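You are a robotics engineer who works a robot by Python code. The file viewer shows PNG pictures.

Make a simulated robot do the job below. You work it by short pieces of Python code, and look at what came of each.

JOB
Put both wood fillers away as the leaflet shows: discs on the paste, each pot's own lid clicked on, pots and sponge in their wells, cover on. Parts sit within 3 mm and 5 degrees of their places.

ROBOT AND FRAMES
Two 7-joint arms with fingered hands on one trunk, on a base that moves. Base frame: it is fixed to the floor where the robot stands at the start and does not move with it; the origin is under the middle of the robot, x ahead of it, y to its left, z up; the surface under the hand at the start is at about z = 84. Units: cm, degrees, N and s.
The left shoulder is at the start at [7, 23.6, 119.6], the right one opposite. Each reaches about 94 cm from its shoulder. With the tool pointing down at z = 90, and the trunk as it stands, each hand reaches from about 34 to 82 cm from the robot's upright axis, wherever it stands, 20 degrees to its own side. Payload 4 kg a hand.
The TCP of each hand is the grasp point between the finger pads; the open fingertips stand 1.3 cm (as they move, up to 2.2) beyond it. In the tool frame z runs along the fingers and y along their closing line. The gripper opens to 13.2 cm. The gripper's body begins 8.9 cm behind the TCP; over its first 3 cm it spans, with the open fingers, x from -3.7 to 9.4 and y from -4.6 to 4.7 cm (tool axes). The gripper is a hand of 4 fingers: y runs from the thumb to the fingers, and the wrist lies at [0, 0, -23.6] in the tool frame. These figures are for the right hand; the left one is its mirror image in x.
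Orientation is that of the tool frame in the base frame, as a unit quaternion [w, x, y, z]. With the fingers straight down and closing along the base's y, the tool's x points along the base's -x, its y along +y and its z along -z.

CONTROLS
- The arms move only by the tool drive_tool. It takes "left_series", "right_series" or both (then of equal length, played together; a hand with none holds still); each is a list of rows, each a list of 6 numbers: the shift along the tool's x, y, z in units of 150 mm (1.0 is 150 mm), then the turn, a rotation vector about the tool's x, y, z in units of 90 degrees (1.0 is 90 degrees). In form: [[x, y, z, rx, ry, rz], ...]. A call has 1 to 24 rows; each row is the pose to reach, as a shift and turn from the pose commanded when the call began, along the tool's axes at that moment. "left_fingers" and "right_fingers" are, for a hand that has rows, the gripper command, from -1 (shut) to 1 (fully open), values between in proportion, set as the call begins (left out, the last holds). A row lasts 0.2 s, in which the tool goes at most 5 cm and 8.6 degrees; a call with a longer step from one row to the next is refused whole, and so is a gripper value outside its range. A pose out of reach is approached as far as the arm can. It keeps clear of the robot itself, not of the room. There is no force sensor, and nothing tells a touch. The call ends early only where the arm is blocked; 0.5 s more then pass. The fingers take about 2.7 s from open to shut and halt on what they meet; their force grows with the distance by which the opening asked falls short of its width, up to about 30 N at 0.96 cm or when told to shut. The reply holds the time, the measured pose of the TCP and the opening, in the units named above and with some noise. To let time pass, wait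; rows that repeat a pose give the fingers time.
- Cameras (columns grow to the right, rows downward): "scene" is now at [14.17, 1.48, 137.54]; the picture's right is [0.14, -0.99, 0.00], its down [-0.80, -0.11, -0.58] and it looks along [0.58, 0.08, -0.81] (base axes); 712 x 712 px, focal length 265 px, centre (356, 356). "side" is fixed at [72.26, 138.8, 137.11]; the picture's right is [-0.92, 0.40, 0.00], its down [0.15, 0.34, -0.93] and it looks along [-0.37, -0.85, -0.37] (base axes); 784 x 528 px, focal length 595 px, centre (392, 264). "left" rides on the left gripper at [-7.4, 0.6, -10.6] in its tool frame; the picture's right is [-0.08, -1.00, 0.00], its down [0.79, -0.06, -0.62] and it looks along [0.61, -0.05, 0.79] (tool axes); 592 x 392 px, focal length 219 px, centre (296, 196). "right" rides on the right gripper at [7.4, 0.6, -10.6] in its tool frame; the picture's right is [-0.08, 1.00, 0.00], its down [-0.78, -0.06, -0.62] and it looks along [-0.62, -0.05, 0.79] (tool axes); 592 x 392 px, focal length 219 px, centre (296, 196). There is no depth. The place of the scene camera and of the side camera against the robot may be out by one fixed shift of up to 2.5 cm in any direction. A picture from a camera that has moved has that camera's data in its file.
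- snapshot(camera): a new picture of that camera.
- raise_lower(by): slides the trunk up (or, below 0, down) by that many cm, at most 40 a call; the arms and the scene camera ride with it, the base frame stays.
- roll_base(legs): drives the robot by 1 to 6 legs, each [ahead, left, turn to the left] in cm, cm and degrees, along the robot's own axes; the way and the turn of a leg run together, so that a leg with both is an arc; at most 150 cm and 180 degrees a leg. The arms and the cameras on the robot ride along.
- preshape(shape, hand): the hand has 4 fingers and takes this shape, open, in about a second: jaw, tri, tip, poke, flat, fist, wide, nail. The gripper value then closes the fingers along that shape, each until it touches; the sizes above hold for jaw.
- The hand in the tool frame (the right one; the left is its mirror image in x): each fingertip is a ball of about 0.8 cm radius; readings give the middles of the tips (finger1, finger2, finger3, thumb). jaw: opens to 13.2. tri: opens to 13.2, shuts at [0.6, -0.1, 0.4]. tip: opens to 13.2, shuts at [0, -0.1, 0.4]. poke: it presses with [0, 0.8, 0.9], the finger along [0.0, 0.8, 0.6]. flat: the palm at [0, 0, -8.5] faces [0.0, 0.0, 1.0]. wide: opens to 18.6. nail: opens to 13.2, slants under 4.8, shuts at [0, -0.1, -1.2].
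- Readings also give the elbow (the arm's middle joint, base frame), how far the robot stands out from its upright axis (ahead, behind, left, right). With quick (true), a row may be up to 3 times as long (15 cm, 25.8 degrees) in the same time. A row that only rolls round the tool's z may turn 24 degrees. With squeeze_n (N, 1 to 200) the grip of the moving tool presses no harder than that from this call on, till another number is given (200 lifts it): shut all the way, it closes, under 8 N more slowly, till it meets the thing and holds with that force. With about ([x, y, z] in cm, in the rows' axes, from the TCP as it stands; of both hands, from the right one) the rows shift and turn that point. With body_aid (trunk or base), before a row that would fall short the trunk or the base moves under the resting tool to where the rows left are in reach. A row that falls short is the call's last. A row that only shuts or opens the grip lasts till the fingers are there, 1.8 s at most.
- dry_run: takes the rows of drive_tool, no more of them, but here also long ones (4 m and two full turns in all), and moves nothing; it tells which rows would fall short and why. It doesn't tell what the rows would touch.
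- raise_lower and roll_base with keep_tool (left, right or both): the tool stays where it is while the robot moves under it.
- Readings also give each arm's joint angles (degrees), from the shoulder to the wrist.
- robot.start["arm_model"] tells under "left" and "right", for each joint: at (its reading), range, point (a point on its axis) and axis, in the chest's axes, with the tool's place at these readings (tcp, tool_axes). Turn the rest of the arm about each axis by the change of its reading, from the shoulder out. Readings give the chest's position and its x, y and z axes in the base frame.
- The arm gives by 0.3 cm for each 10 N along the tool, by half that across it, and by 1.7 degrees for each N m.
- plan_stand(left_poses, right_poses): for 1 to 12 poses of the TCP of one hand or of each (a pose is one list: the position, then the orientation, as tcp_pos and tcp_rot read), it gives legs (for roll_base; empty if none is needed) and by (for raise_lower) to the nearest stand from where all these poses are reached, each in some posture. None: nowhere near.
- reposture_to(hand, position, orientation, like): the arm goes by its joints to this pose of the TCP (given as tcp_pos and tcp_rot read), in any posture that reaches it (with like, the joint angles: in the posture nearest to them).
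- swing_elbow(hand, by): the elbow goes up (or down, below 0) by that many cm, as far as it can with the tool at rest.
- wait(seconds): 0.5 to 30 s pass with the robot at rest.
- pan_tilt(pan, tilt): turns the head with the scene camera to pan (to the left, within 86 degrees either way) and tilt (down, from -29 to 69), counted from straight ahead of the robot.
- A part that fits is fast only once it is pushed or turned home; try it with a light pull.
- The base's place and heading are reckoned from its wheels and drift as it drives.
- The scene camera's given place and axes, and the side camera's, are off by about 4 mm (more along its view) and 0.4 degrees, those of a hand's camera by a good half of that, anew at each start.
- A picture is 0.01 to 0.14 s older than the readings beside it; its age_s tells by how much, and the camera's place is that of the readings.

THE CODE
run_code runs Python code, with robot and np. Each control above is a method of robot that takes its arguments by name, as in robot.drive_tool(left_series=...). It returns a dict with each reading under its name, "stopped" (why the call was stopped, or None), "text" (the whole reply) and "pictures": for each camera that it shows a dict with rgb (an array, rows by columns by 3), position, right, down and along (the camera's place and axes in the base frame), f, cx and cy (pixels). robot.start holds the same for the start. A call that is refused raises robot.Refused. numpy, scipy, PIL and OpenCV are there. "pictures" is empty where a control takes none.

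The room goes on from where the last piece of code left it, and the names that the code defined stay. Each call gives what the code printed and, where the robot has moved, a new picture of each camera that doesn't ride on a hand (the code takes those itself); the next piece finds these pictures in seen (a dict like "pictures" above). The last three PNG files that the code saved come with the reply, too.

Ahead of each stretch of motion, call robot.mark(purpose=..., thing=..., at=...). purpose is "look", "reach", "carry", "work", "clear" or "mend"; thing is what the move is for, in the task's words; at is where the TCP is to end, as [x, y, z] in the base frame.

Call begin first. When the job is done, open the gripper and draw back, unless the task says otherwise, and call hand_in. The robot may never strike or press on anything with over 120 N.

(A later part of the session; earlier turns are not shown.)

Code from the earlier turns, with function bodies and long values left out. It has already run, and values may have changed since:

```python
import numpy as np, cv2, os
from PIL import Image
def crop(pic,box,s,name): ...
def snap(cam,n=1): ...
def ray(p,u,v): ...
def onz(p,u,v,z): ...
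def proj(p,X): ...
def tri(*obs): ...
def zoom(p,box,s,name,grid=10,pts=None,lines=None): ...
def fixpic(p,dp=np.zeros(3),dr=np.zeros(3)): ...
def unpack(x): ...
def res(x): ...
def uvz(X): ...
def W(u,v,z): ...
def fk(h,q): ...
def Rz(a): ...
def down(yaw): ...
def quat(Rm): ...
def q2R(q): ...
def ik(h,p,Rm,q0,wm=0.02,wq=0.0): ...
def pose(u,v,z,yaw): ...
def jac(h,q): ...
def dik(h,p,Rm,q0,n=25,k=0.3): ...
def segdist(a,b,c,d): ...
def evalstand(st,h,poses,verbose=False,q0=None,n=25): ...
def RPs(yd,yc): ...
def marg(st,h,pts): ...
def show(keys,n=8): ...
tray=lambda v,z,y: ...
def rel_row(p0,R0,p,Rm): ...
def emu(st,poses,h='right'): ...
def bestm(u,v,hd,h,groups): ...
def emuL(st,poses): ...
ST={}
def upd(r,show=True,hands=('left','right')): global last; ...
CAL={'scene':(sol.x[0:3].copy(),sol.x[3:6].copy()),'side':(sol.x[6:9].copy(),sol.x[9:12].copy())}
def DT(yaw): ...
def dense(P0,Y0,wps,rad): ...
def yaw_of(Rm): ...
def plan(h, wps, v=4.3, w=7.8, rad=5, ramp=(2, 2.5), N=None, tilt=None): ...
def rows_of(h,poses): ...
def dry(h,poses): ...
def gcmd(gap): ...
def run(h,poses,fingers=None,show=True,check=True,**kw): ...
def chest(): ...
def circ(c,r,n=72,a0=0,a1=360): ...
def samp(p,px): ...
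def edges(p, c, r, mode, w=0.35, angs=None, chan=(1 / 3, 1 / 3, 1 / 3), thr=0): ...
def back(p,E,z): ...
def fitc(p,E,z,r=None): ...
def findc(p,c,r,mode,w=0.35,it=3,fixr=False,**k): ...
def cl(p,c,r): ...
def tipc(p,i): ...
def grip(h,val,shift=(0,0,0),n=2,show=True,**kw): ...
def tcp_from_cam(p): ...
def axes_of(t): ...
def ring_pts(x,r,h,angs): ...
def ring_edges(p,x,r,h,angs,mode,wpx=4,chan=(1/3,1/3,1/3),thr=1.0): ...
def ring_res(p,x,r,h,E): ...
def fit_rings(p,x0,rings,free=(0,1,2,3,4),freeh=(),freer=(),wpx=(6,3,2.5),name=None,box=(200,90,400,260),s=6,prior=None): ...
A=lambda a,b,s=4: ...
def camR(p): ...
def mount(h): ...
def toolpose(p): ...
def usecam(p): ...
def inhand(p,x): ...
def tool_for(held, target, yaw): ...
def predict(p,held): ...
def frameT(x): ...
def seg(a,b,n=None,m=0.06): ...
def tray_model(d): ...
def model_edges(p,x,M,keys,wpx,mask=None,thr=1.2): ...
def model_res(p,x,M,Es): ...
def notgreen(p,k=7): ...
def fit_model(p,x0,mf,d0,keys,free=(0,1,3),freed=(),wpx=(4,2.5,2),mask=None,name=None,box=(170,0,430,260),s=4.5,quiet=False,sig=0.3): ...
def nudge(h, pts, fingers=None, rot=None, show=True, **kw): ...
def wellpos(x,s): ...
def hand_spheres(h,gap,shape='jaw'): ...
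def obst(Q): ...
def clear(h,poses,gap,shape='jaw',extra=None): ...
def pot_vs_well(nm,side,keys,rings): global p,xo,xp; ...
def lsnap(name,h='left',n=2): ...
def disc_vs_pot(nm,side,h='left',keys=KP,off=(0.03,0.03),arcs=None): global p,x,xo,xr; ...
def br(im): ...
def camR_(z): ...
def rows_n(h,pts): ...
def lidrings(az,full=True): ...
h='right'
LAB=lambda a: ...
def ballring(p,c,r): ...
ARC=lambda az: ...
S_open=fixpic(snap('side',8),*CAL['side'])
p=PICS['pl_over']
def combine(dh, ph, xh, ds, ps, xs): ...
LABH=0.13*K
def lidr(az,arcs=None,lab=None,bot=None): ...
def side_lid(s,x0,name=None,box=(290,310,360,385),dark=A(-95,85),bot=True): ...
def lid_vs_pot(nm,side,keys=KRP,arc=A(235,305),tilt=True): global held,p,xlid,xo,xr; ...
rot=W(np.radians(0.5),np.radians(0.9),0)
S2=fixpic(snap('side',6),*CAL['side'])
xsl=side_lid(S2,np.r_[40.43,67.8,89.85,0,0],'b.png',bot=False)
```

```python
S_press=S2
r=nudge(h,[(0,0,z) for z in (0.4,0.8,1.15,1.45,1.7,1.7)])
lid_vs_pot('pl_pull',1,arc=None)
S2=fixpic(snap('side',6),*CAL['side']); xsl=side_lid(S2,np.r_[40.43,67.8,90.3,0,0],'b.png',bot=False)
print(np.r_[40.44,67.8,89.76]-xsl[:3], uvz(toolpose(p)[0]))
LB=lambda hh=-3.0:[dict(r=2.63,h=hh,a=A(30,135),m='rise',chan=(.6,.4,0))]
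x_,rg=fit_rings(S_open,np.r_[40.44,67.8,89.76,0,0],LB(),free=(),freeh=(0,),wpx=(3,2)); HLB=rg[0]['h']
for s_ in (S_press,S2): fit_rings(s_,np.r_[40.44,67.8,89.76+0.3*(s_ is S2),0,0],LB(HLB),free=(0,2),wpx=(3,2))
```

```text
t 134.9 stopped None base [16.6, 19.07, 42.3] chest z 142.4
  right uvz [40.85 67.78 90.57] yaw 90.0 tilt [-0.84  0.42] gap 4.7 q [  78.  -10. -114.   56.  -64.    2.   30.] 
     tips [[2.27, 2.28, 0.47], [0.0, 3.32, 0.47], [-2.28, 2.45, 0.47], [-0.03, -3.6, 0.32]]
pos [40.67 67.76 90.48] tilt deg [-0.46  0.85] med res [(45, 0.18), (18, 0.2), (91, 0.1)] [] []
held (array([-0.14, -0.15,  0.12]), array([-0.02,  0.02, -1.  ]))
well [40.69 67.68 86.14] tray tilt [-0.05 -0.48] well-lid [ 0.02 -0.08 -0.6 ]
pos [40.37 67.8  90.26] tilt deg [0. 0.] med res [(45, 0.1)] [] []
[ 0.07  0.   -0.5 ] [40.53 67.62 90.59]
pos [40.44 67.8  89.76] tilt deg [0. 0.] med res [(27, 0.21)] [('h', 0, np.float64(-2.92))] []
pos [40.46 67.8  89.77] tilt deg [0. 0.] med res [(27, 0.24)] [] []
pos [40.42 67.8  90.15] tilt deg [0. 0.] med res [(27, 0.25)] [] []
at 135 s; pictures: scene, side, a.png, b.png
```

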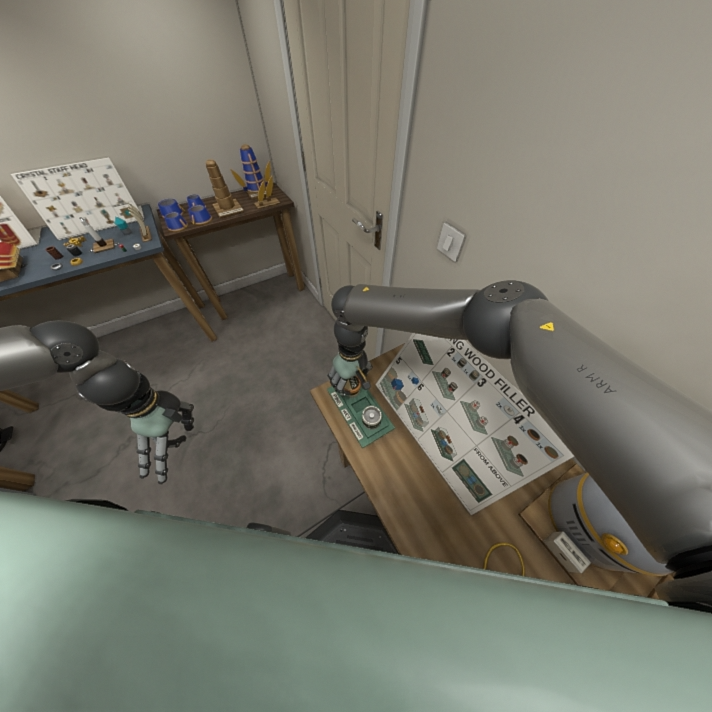

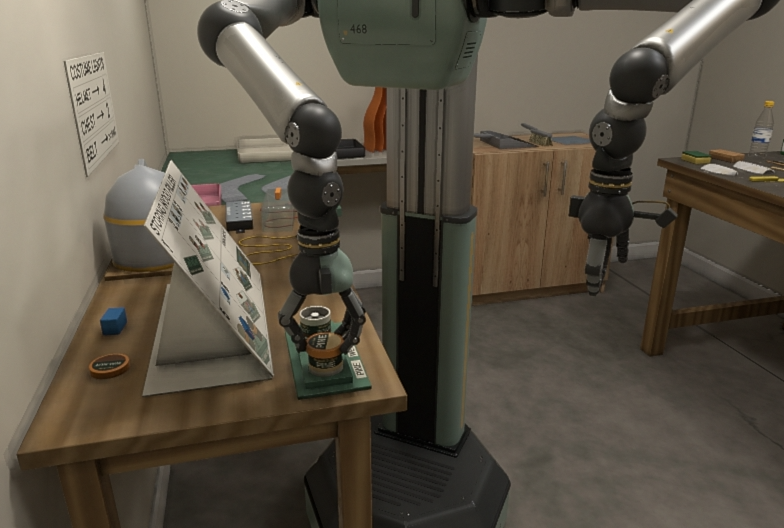

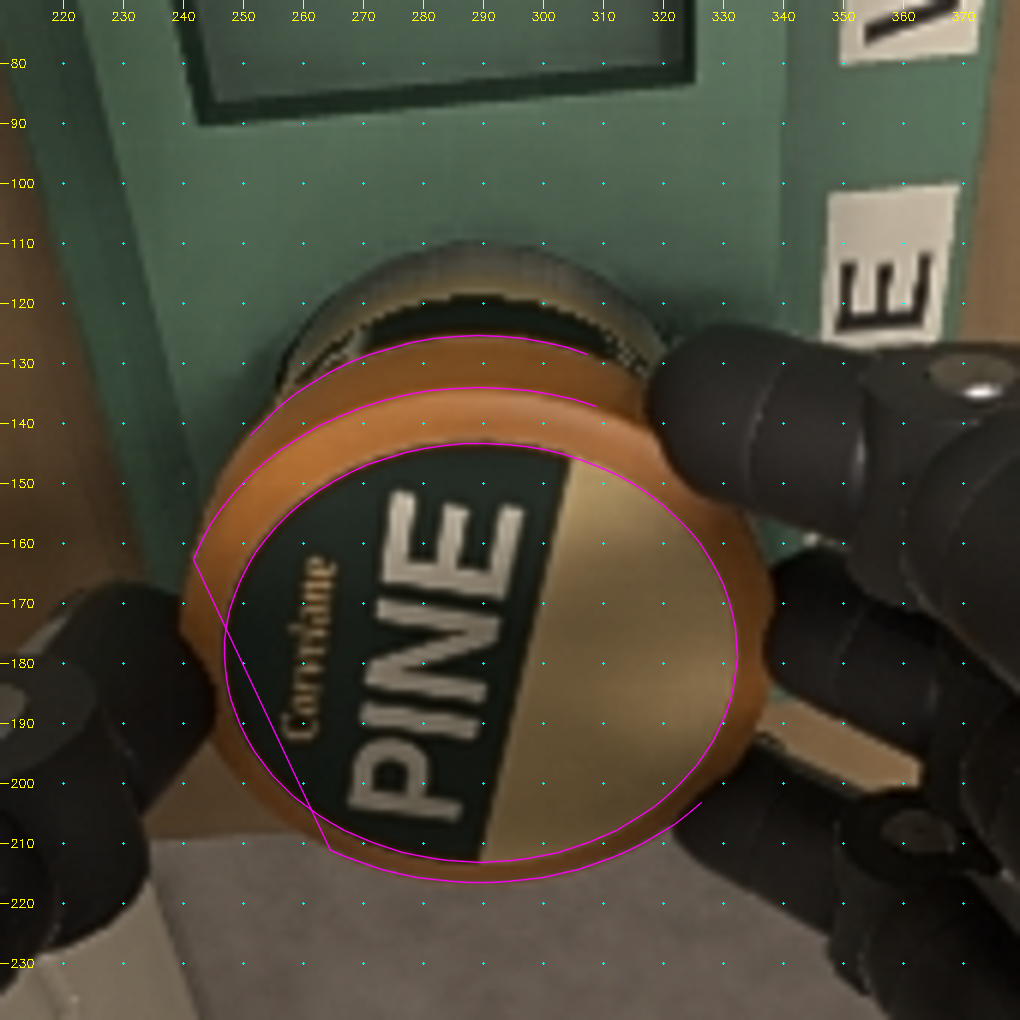

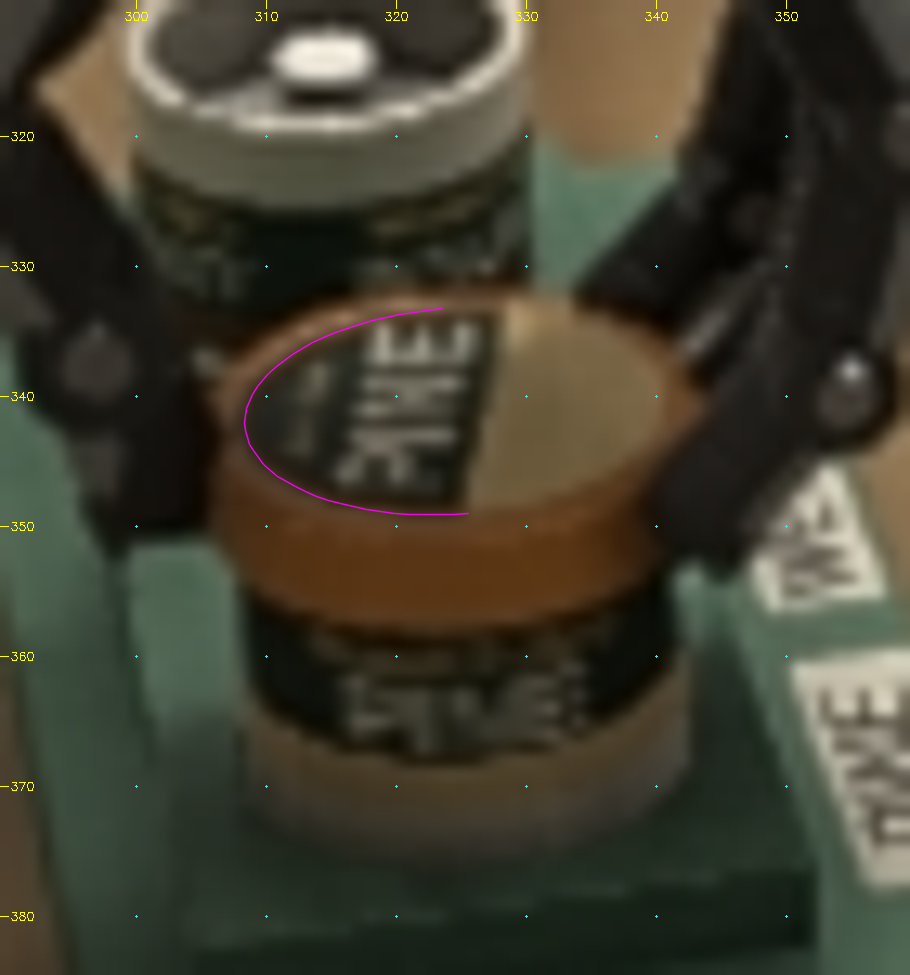

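```python
r=nudge(h,[(0.02,-0.05,-0.25),(0.02,-0.05,-0.5),(0.02,-0.05,-0.5)])
lid_vs_pot('pl_back',1,arc=None)
for yw in (0,20,35,50,65,80):
    pl=plan(h,[(40.7,67.7,96,90),(48,64,107,85),(58,60,116,75),(73,57,117,yw),(73.8,56.5,100,yw),(73.8,56.5,85.4,yw)],v=4.6,rad=6)
    print(yw,len(pl),end=' '); clear(h,pl,7.8)
```

```text
t 135.6 stopped None base [16.6, 19.07, 42.3] chest z 142.4
  right uvz [40.66 67.47 90.14] yaw 90.0 tilt [-0.84  0.42] gap 4.71 q [  77.  -10. -114.   55.  -64.    2.   30.] 
     tips [[2.27, 2.28, 0.47], [0.0, 3.32, 0.47], [-2.28, 2.45, 0.47], [-0.03, -3.6, 0.32]]
pos [40.73 67.63 90.03] tilt deg [-0.23  1.05] med res [(45, 0.23), (18, 0.1), (91, 0.11)] [] []
held (array([-0.12, -0.14,  0.09]), array([-0.03,  0.02, -1.  ]))
well [40.78 67.66 86.08] tray tilt [-0.11 -0.43] well-lid [ 0.05  0.03 -0.21]
0 25 {'leaflet': (0.6, 20, 17), 'prop': (0.8, 24, 17), 'wall': (2.5, 23, 19), 'helmet': (30.5, 24, 23), 'plate': (41.1, 22, 23)} min joint margin 12
20 22 {'leaflet': (0.7, 17, 17), 'prop': (2.1, 21, 17), 'wall': (2.8, 21, 19), 'helmet': (30.5, 21, 23), 'plate': (41.1, 19, 23)} min joint margin 12
35 21 {'leaflet': (1.7, 16, 17), 'prop': (2.2, 20, 12), 'wall': (3.3, 16, 19), 'helmet': (30.5, 20, 23), 'plate': (41.1, 18, 23)} min joint margin 12
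50 20 {'leaflet': (2.8, 13, 14), 'prop': (1.1, 19, 12), 'wall': (3.2, 16, 6), 'helmet': (30.5, 19, 23), 'plate': (41.1, 17, 23)} min joint margin 12
65 20 {'leaflet': (2.5, 13, 14), 'prop': (0.9, 19, 12), 'wall': (2.5, 19, 6), 'helmet': (29.8, 18, 17), 'plate': (41.1, 17, 23)} min joint margin 12
80 20 {'leaflet': (2.6, 13, 14), 'prop': (1.4, 19, 0), 'wall': (2.0, 15, 6), 'helmet': (29.0, 18, 17), 'plate': (41.1, 17, 23)} min joint margin 12
at 136 s; pictures: scene, side, a.png
```

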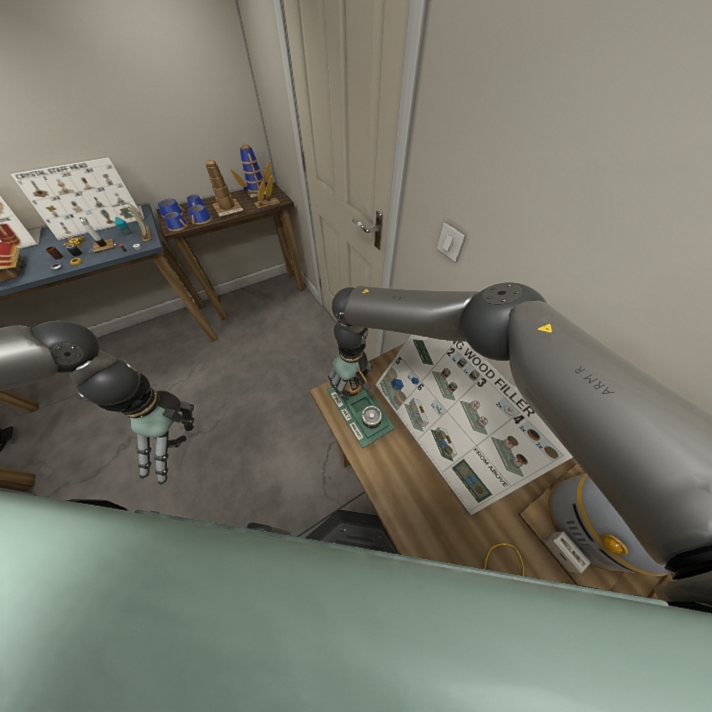

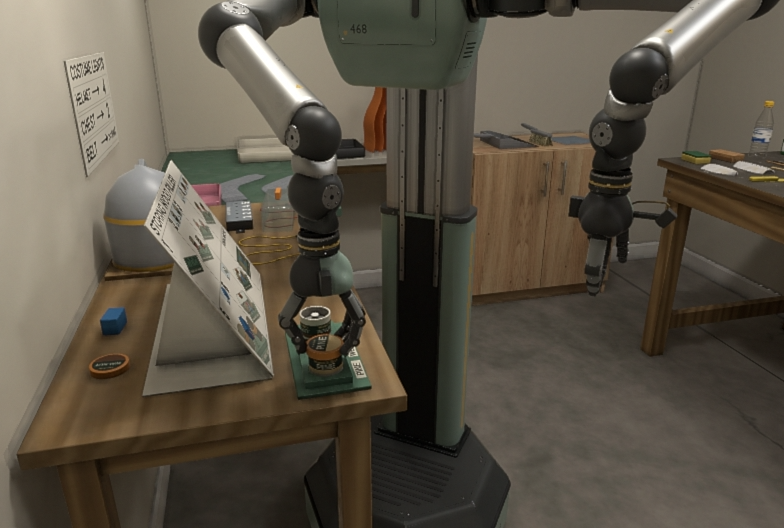

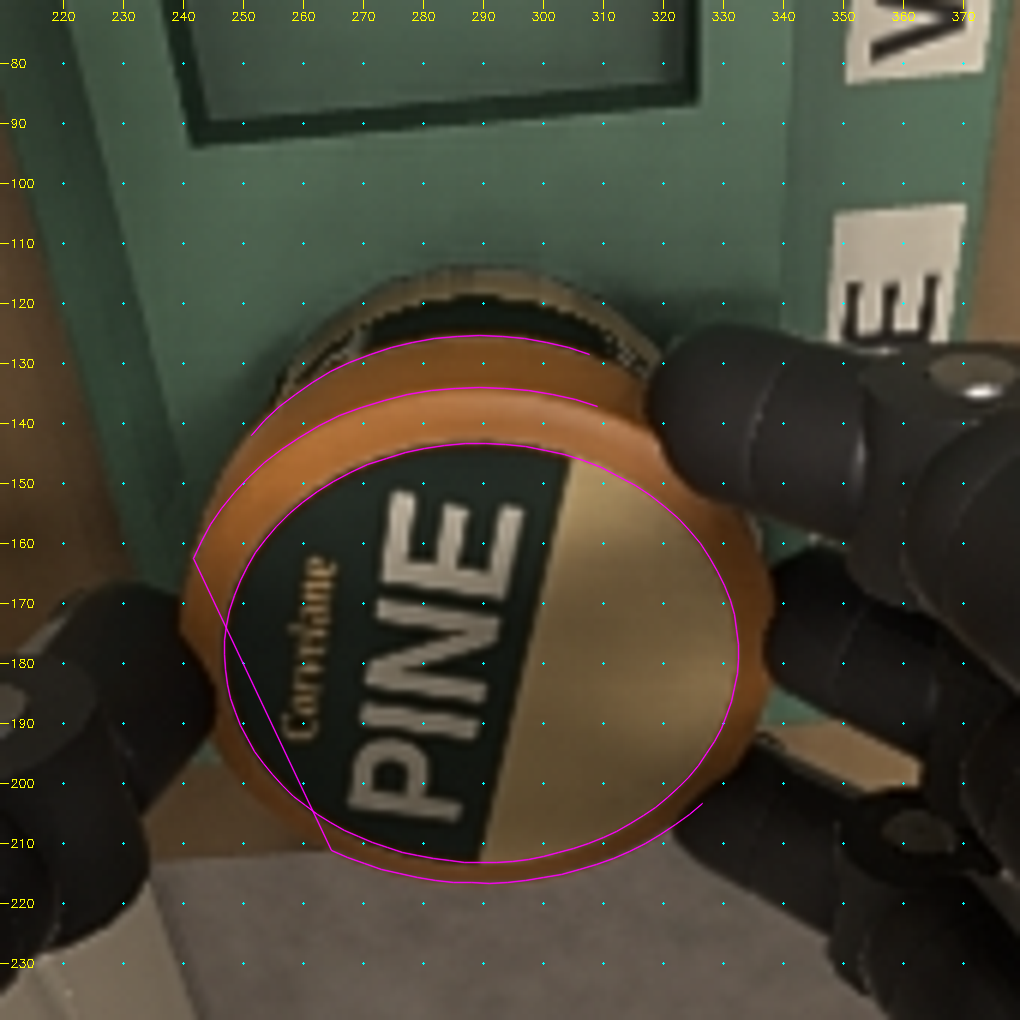

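```python
robot.mark(purpose='clear',thing='pine lid',at=list(W(40.7,67.7,96)))
r=grip(h,gcmd(7.3),(0,0,0),n=6)
s=fixpic(snap('side',6),*CAL['side'])
xw,_=fit_rings(s,np.r_[73.5,56.5,85.15,0,0],[dict(r=2.44,h=LABH,a=A(0,360),m='rise',chan=(.8,.2,0))],free=(0,1),wpx=(5,3,2),name='a.png',box=(70,295,180,405),s=9)
for yw in (30,35,40):
    pl=plan(h,[(40.7,67.7,96,90),(48,64,108,80),(58,60,117,65),(74.5,57,117,yw),(74.8,56.5,100,yw),(73.9,56.5,89,yw)],v=4.6,rad=6)
    print(yw,len(pl),dry(h,pl),end=' '); clear(h,pl,7.4)
```

```text
t 138.0 stopped None base [16.6, 19.07, 42.3] chest z 142.4
  right uvz [40.67 67.49 90.17] yaw 90.0 tilt [-0.84  0.42] gap 7.36 q [  77.  -10. -114.   55.  -64.    2.   30.] 
     tips [[2.34, 4.52, 0.48], [0.04, 4.49, 0.48], [-2.29, 4.46, 0.46], [0.05, -4.66, 0.3]]
pos [73.54 56.62 85.15] tilt deg [0. 0.] med res [(91, 0.15)] [] []
30 20 every row is in reach {'leaflet': (2.4, 16, 17), 'prop': (3.5, 19, 12), 'wall': (2.2, 14, 19), 'helmet': (31.0, 19, 23), 'plate': (41.0, 19, 23)} min joint margin 11
35 19 every row is in reach {'leaflet': (2.6, 15, 17), 'prop': (3.1, 18, 12), 'wall': (2.4, 13, 19), 'helmet': (31.0, 18, 23), 'plate': (41.0, 18, 23)} min joint margin 11
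40 19 every row is in reach {'leaflet': (3.0, 15, 17), 'prop': (2.8, 18, 12), 'wall': (2.6, 13, 19), 'helmet': (31.0, 18, 23), 'plate': (41.0, 18, 23)} min joint margin 11
at 138 s; pictures: scene, side, a.png
```

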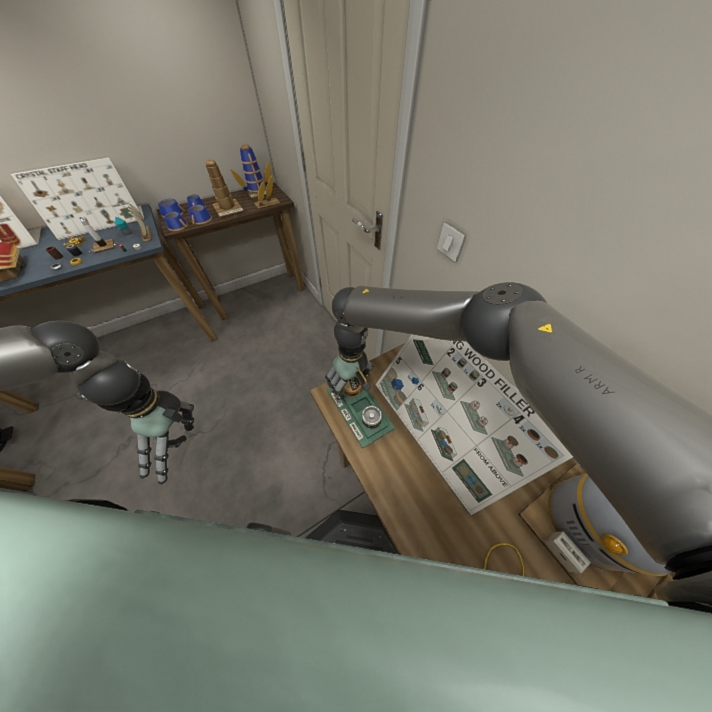

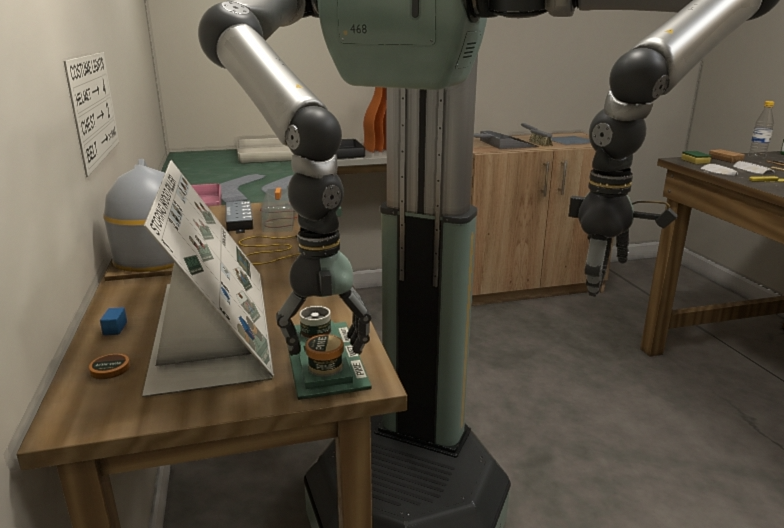

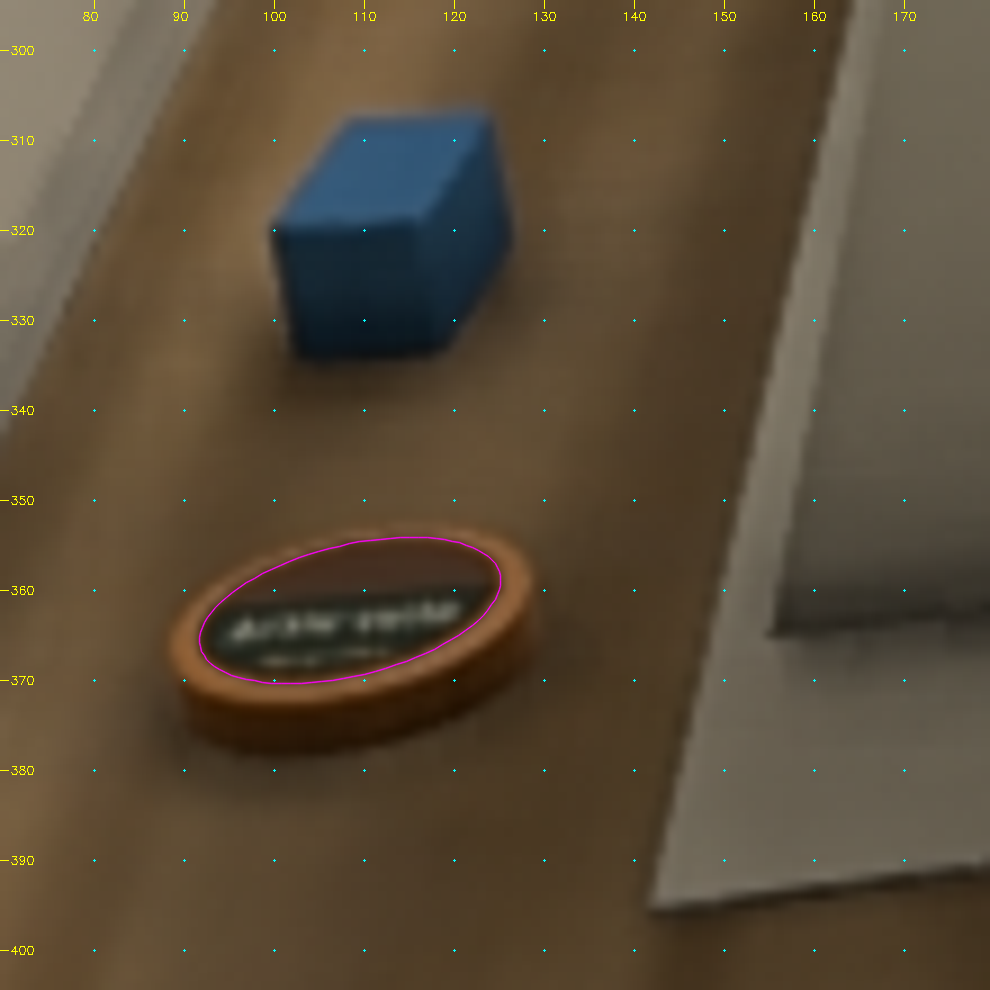

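```python
sc=fixpic(snap('scene',2),*CAL['scene'])
for px in [(450,242),(437,247),(464,234),(443,224),(457,263)]:
    d=sc['along']+sc['right']*(px[0]-sc['cx'])/sc['f']+sc['down']*(px[1]-sc['cy'])/sc['f']
    o=uvz(sc['position']); du=uvz(d); print(px,o+du*(83.5-o[0])/du[0])
```

```text
(450, 242) [ 83.5   81.36 114.78]
(437, 247) [ 83.5   85.69 110.85]
(464, 234) [ 83.5   77.56 119.1 ]
(443, 224) [ 83.5   85.74 118.22]
(457, 263) [ 83.5   76.56 110.46]
at 138 s; pictures: none, as the robot has not moved
```

```python
robot.mark(purpose='reach',thing='walnut lid',at=list(W(73.85,56.6,85.4)))
pl=plan(h,[(40.7,67.5,97,90),(48,64,108,80),(58,60,117.5,65),(74.7,57,117.5,40),(74.8,56.6,100,40),(73.9,56.6,88.6,40)],v=4.4,rad=6,ramp=(3,4))
print(len(pl)); clear(h,pl,7.4)
r=run(h,pl)
p=lsnap('wl_hover','right')
xw1,rg=fit_rings(p,np.r_[73.85,56.6,85.1,0,0],lidr(220)[:2],free=(0,1,2),wpx=(10,6,4,3,2),name='a.png',box=(200,60,400,230))
print(inhand(p,xw1), uvz(toolpose(p)[0]))
Image.fromarray(p['rgb']).resize((1184,784),Image.BICUBIC).save('c.png')
```

```text
22
{'leaflet': (3.1, 17, 17), 'prop': (2.7, 21, 12), 'wall': (2.6, 15, 19), 'helmet': (30.8, 21, 23), 'plate': (41.0, 21, 23)} min joint margin 11
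t 142.9 stopped None base [16.6, 19.07, 42.3] chest z 142.88
  right uvz [74.   56.62 88.52] yaw 39.9 tilt [0. 0.] gap 7.36 q [  79.   15. -126.   43.  -54.   19.   49.] 
     tips [[2.34, 4.52, 0.48], [0.04, 4.49, 0.48], [-2.29, 4.46, 0.46], [0.05, -4.66, 0.3]]
pos [74.16 56.45 84.87] tilt deg [0. 0.] med res [(91, 0.08), (18, 0.11)] [] []
(array([-0.08, -0.2 ,  3.46]), array([ 0., -0., -1.])) [73.96 56.56 88.34]
at 143 s; pictures: scene, side, a.png, c.png
```

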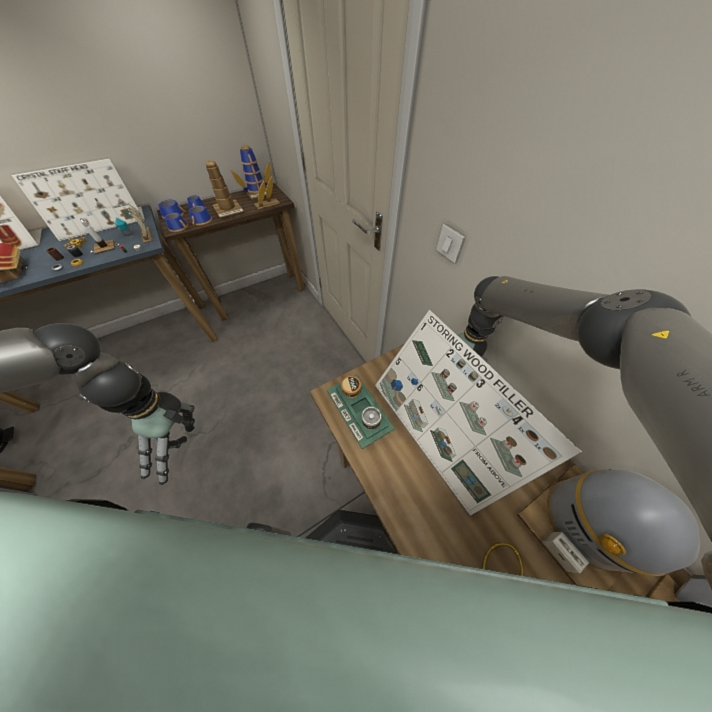

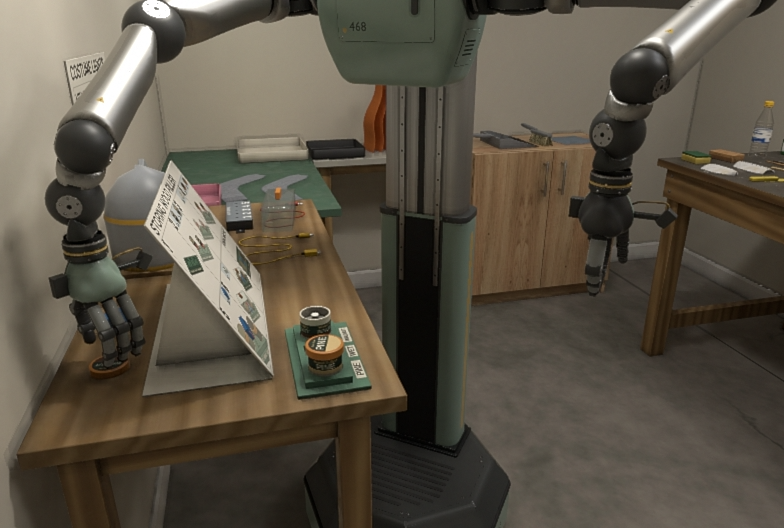

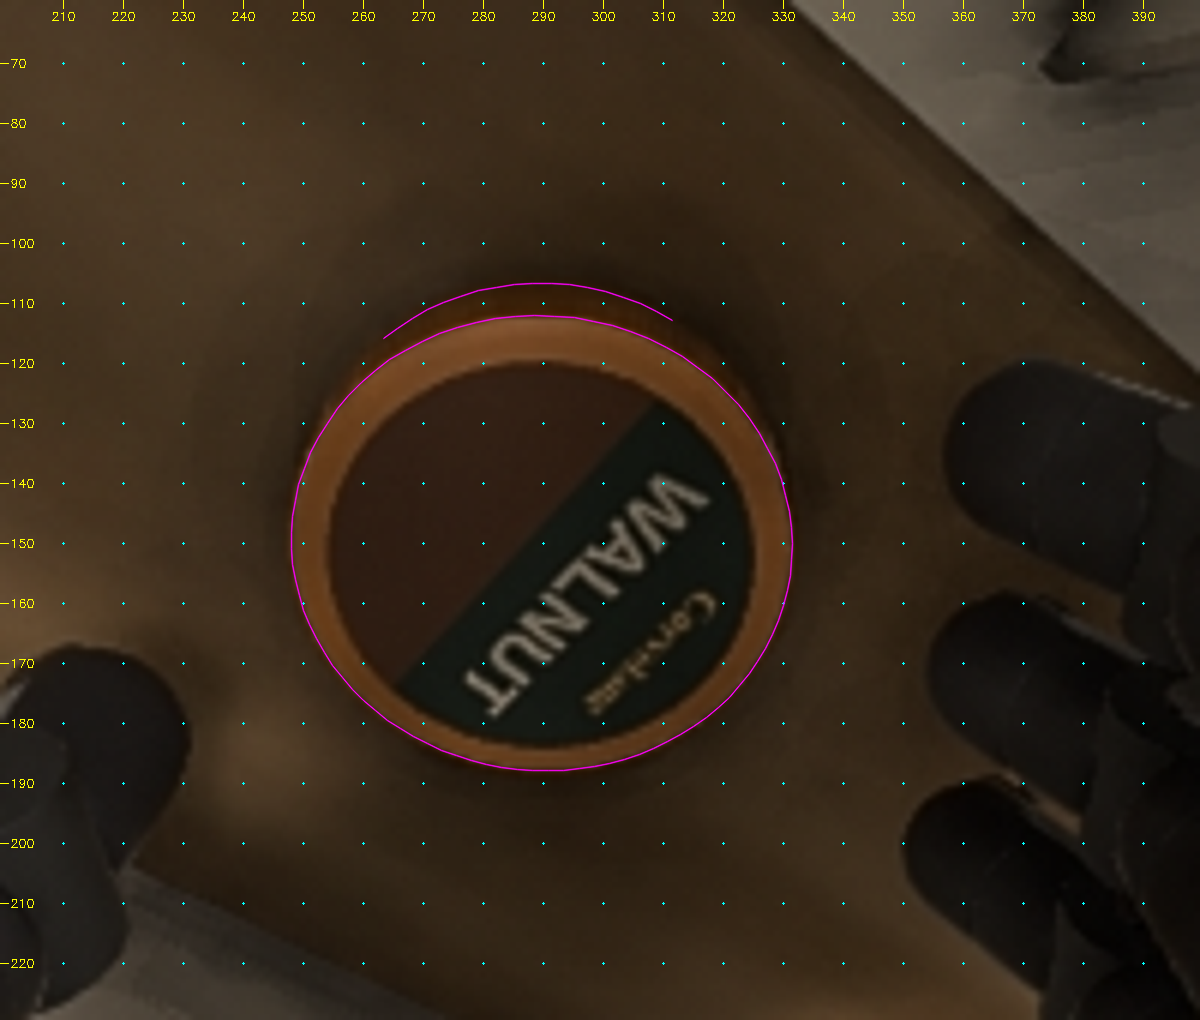

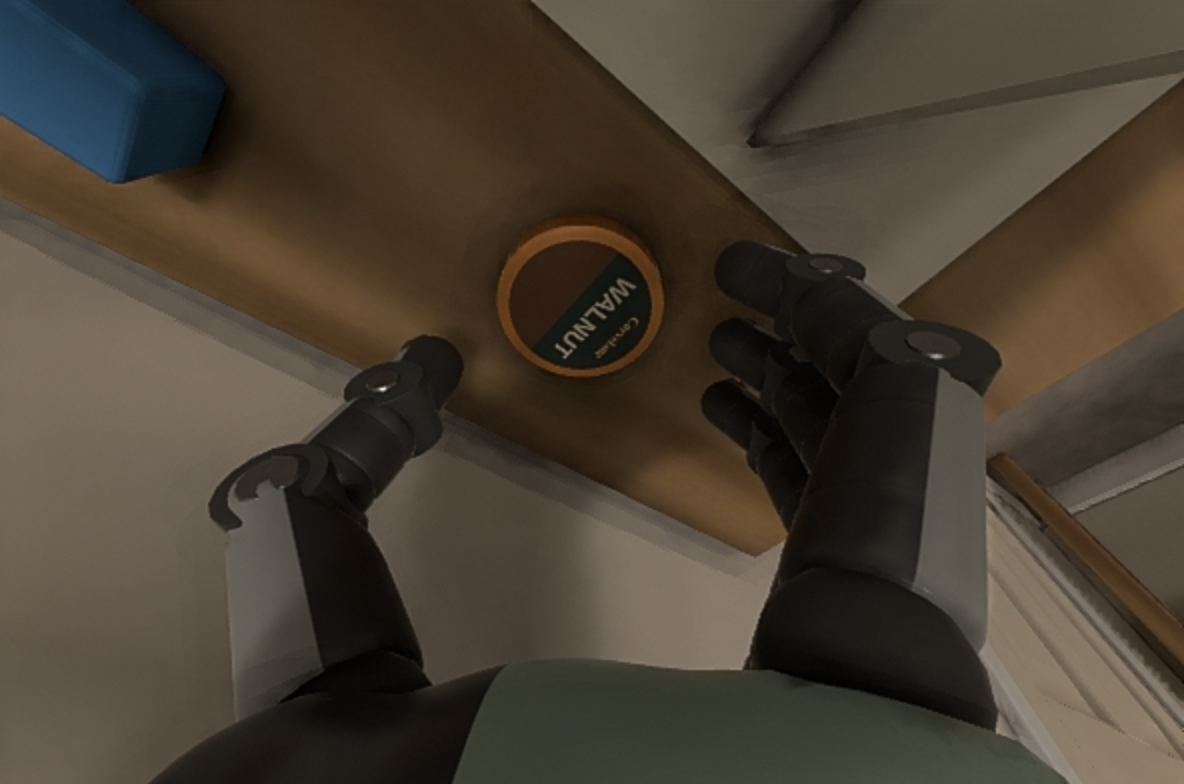

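```python
for px in [(331,60),(399,122),(377,277),(0,85)]:
    d=p['along']+p['right']*(px[0]-p['cx'])/p['f']+p['down']*(px[1]-p['cy'])/p['f']; o=uvz(p['position']); du=uvz(d); print(px,o+du*(83.8-o[2])/du[2])
usecam(p); d=uvz(ST[h]['R']@np.array([-0.03,-0.06,3.14]))
r=nudge(h,[d*[.6,.6,.4],d*[1,1,.75],d*[1,1,.93],d])
p=lsnap('wl_down','right')
def lidw(az,arcs=None,bot=None):
    g=lidr(az,arcs,None,bot); g[2]['chan']=(1,0,-0.3); return g
xw2,rg=fit_rings(p,np.r_[xw1[:3],0,0],lidw(220),free=(0,1,2),wpx=(6,4,3,2),name='a.png',box=(200,90,400,260))
print(inhand(p,xw2), uvz(toolpose(p)[0]))
```

```text
(331, 60) [68.03 55.21 83.8 ]
(399, 122) [68.09 61.59 83.8 ]
(377, 277) [82.37 75.35 83.8 ]
(0, 85) [81.3 38.9 83.8]
t 143.9 stopped None base [16.6, 19.07, 42.3] chest z 142.89
  right uvz [74.07 56.69 85.4 ] yaw 39.9 tilt [0.06 0.15] gap 7.33 q [  74.   10. -128.   32.  -51.   23.   47.] 
     tips [[2.29, 4.34, 0.5], [0.04, 4.49, 0.48], [-2.29, 4.46, 0.46], [0.05, -4.66, 0.3]]
pos [74.13 56.35 84.91] tilt deg [0. 0.] med res [(91, 0.08), (18, 0.11), (91, 0.06)] [] []
(array([ 0.17, -0.24,  0.36]), array([ 0., -0., -1.])) [74.11 56.64 85.27]
at 144 s; pictures: scene, side, a.png
```

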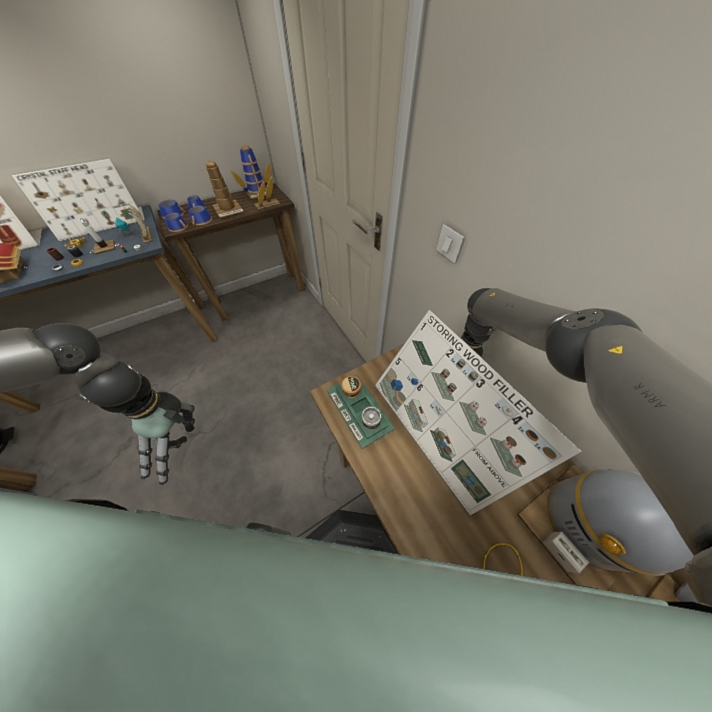

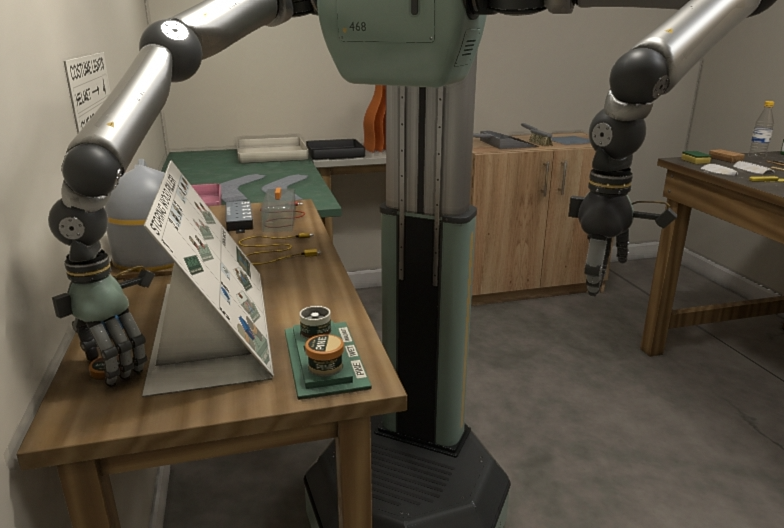

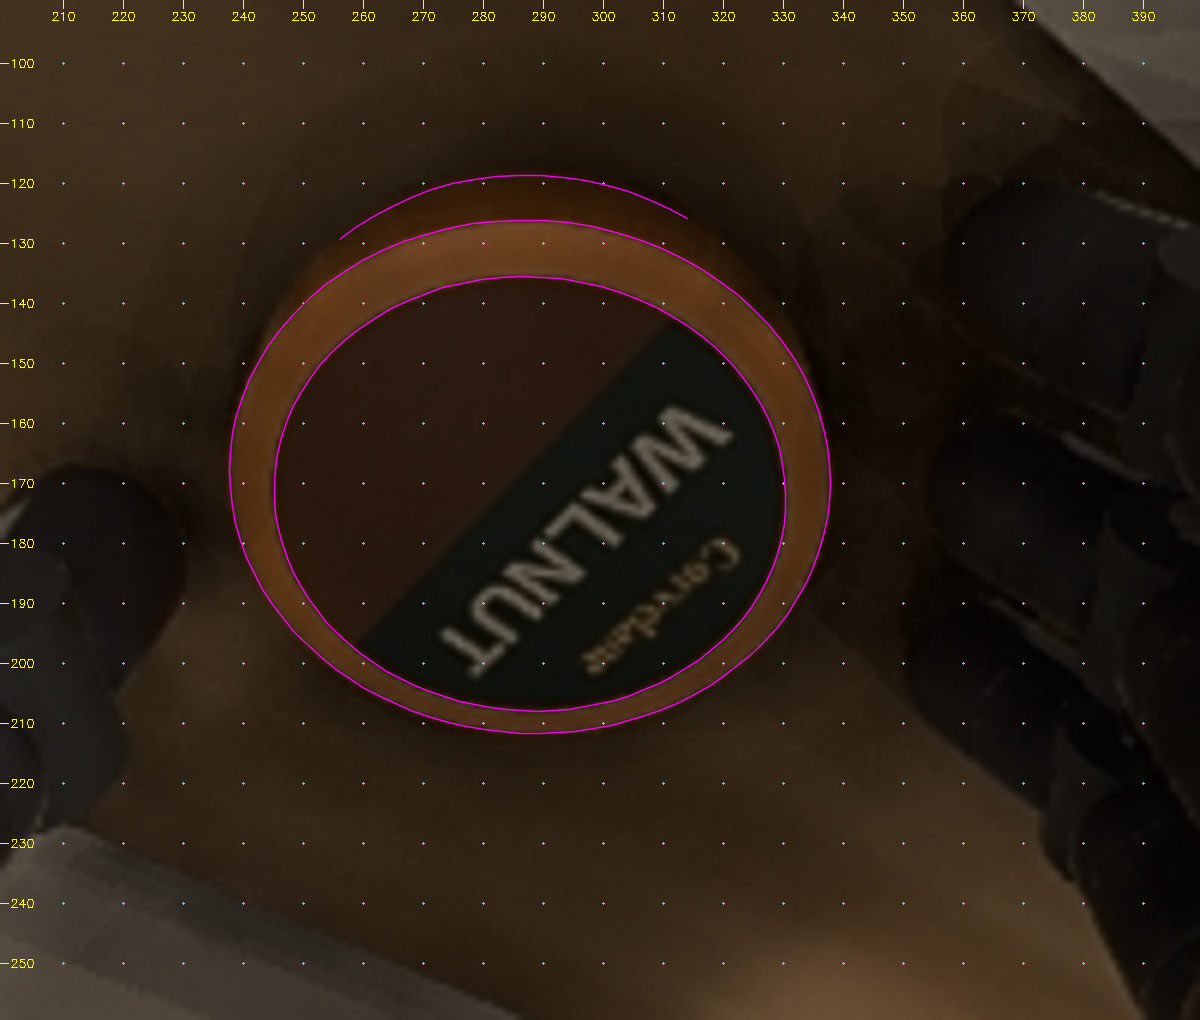

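```python
usecam(p); d=uvz(ST[h]['R']@np.array([0.2,-0.08,0.08]))
r=grip(h,-1,tuple(d),n=10,squeeze_n=6)
p=lsnap('wl_shut','right')
xw3,rg=fit_rings(p,np.r_[xw2[:3],0,0],lidw(220,ARC(220),A(-25,45)+220),free=(0,1,2,3,4),wpx=(6,4,3,2),name='a.png',box=(200,90,400,260))
held=inhand(p,xw3); print(held, uvz(toolpose(p)[0]))
```

```text
t 146.3 stopped None base [16.6, 19.07, 42.3] chest z 142.86
  right uvz [74.02 56.69 85.41] yaw 39.8 tilt [-0.08  0.47] gap 4.96 q [  74.   11. -128.   33.  -51.   22.   47.] 
     tips [[2.28, 2.88, 0.49], [0.06, 3.66, 0.45], [-2.29, 2.69, 0.53], [-0.04, -3.58, 0.29]]
pos [73.84 56.62 85.12] tilt deg [-0.15  0.17] med res [(45, 0.14), (18, 0.14), (91, 0.05)] [] []
(array([0.02, 0.05, 0.32]), array([ 0.  ,  0.01, -1.  ])) [73.88 56.59 85.44]
at 146 s; pictures: scene, side, a.png
```

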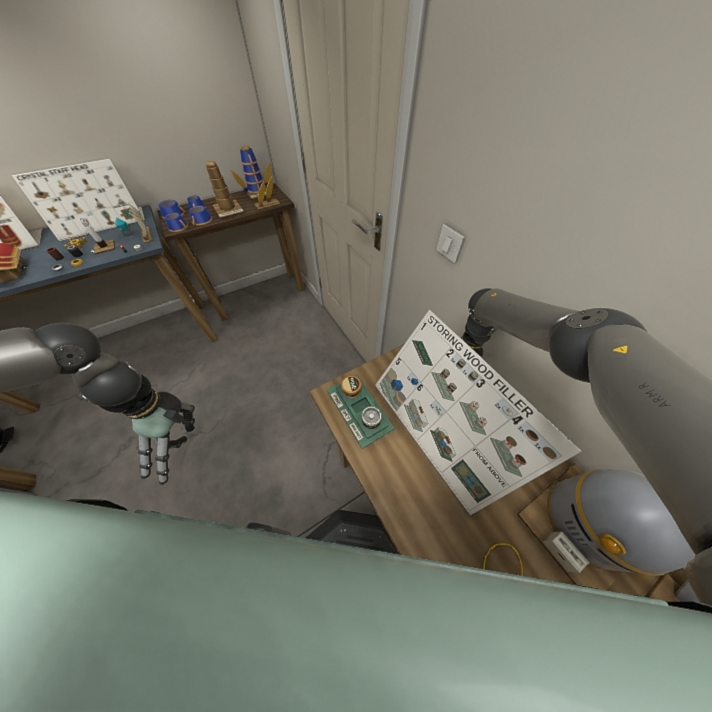

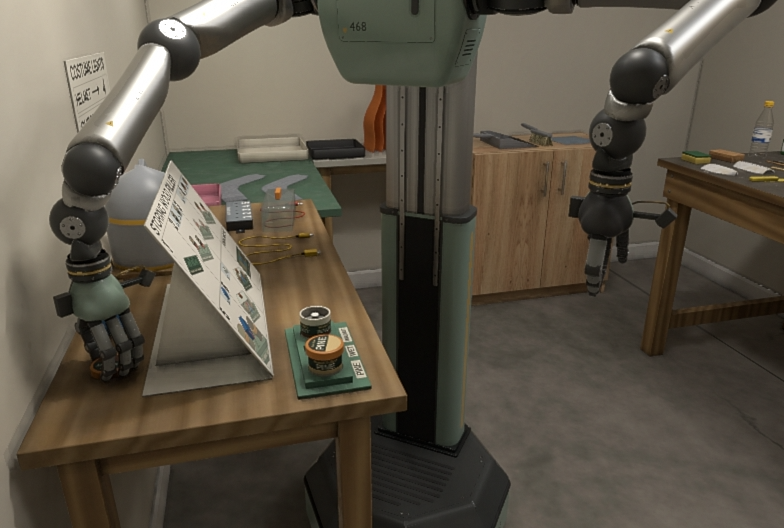

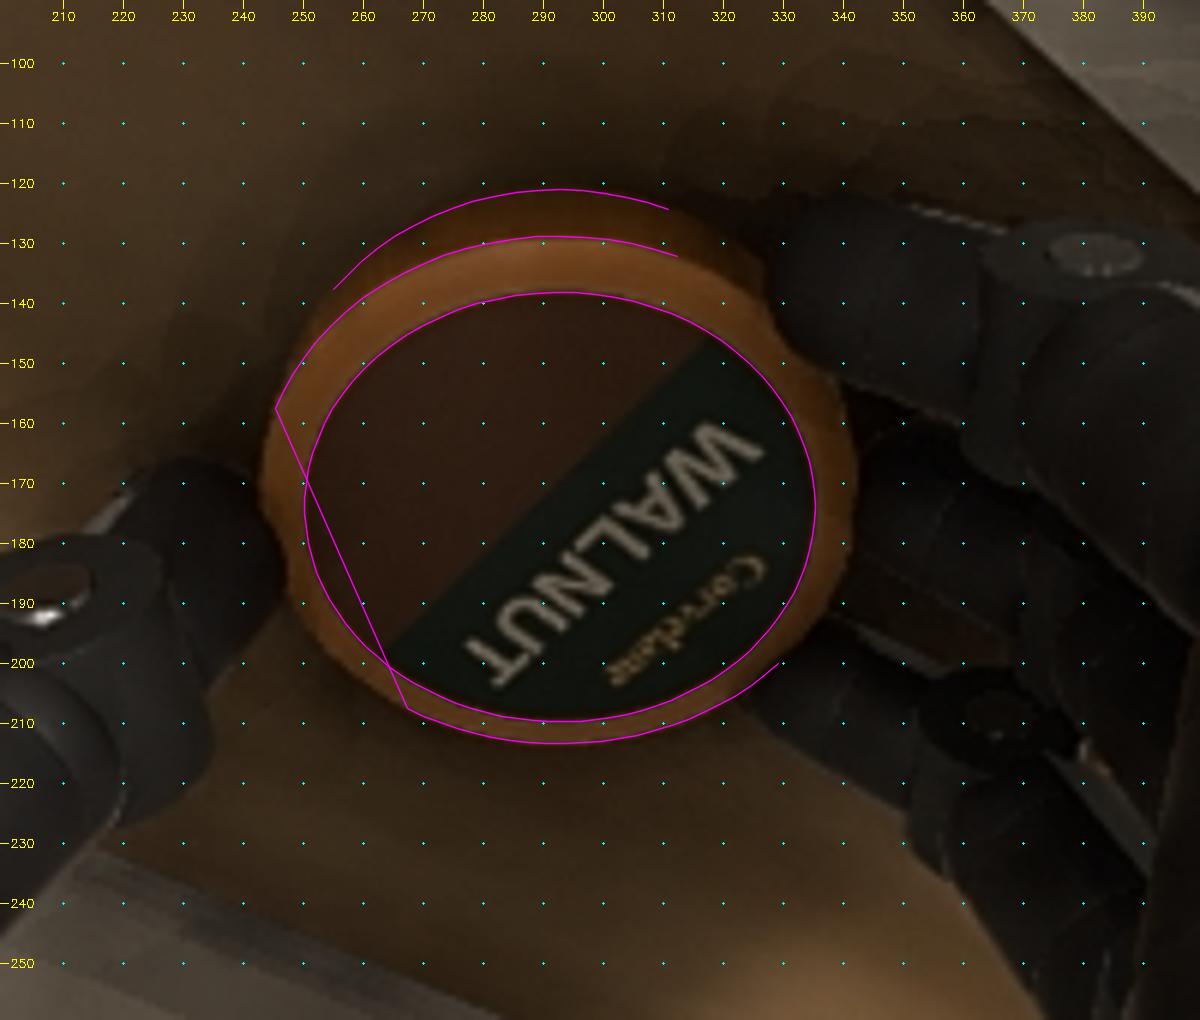

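```python
robot.mark(purpose='carry',thing='walnut lid',at=list(W(40.7,56.2,90.3)))
r=nudge(h,[(0,0,0.3),(0.05,0,0.9),(0.1,0,1.6),(0.15,0,2.2)])
p=lsnap('wl_lift','right')
xw4,rg=fit_rings(p,predict(p,held),lidw(220,ARC(220),A(-25,45)+220),free=(0,1,2,3,4),wpx=(6,4,3,2),name='a.png',box=(200,90,400,260))
held=inhand(p,xw4); print(held, uvz(toolpose(p)[0]))
```

```text
t 147.6 stopped None base [16.6, 19.07, 42.3] chest z 142.84
  right uvz [74.21 56.54 87.24] yaw 39.8 tilt [0.06 0.15] gap 4.91 q [  77.   14. -126.   40.  -53.   19.   48.] 
     tips [[2.22, 2.85, 0.46], [0.02, 3.54, 0.49], [-2.29, 2.69, 0.53], [-0.04, -3.58, 0.29]]
pos [74.02 56.42 86.95] tilt deg [-0.23  0.67] med res [(45, 0.18), (18, 0.15), (91, 0.07)] [] []
(array([0.04, 0.02, 0.31]), array([-0.  ,  0.01, -1.  ])) [74.06 56.43 87.25]
at 148 s; pictures: scene, side, a.png
```

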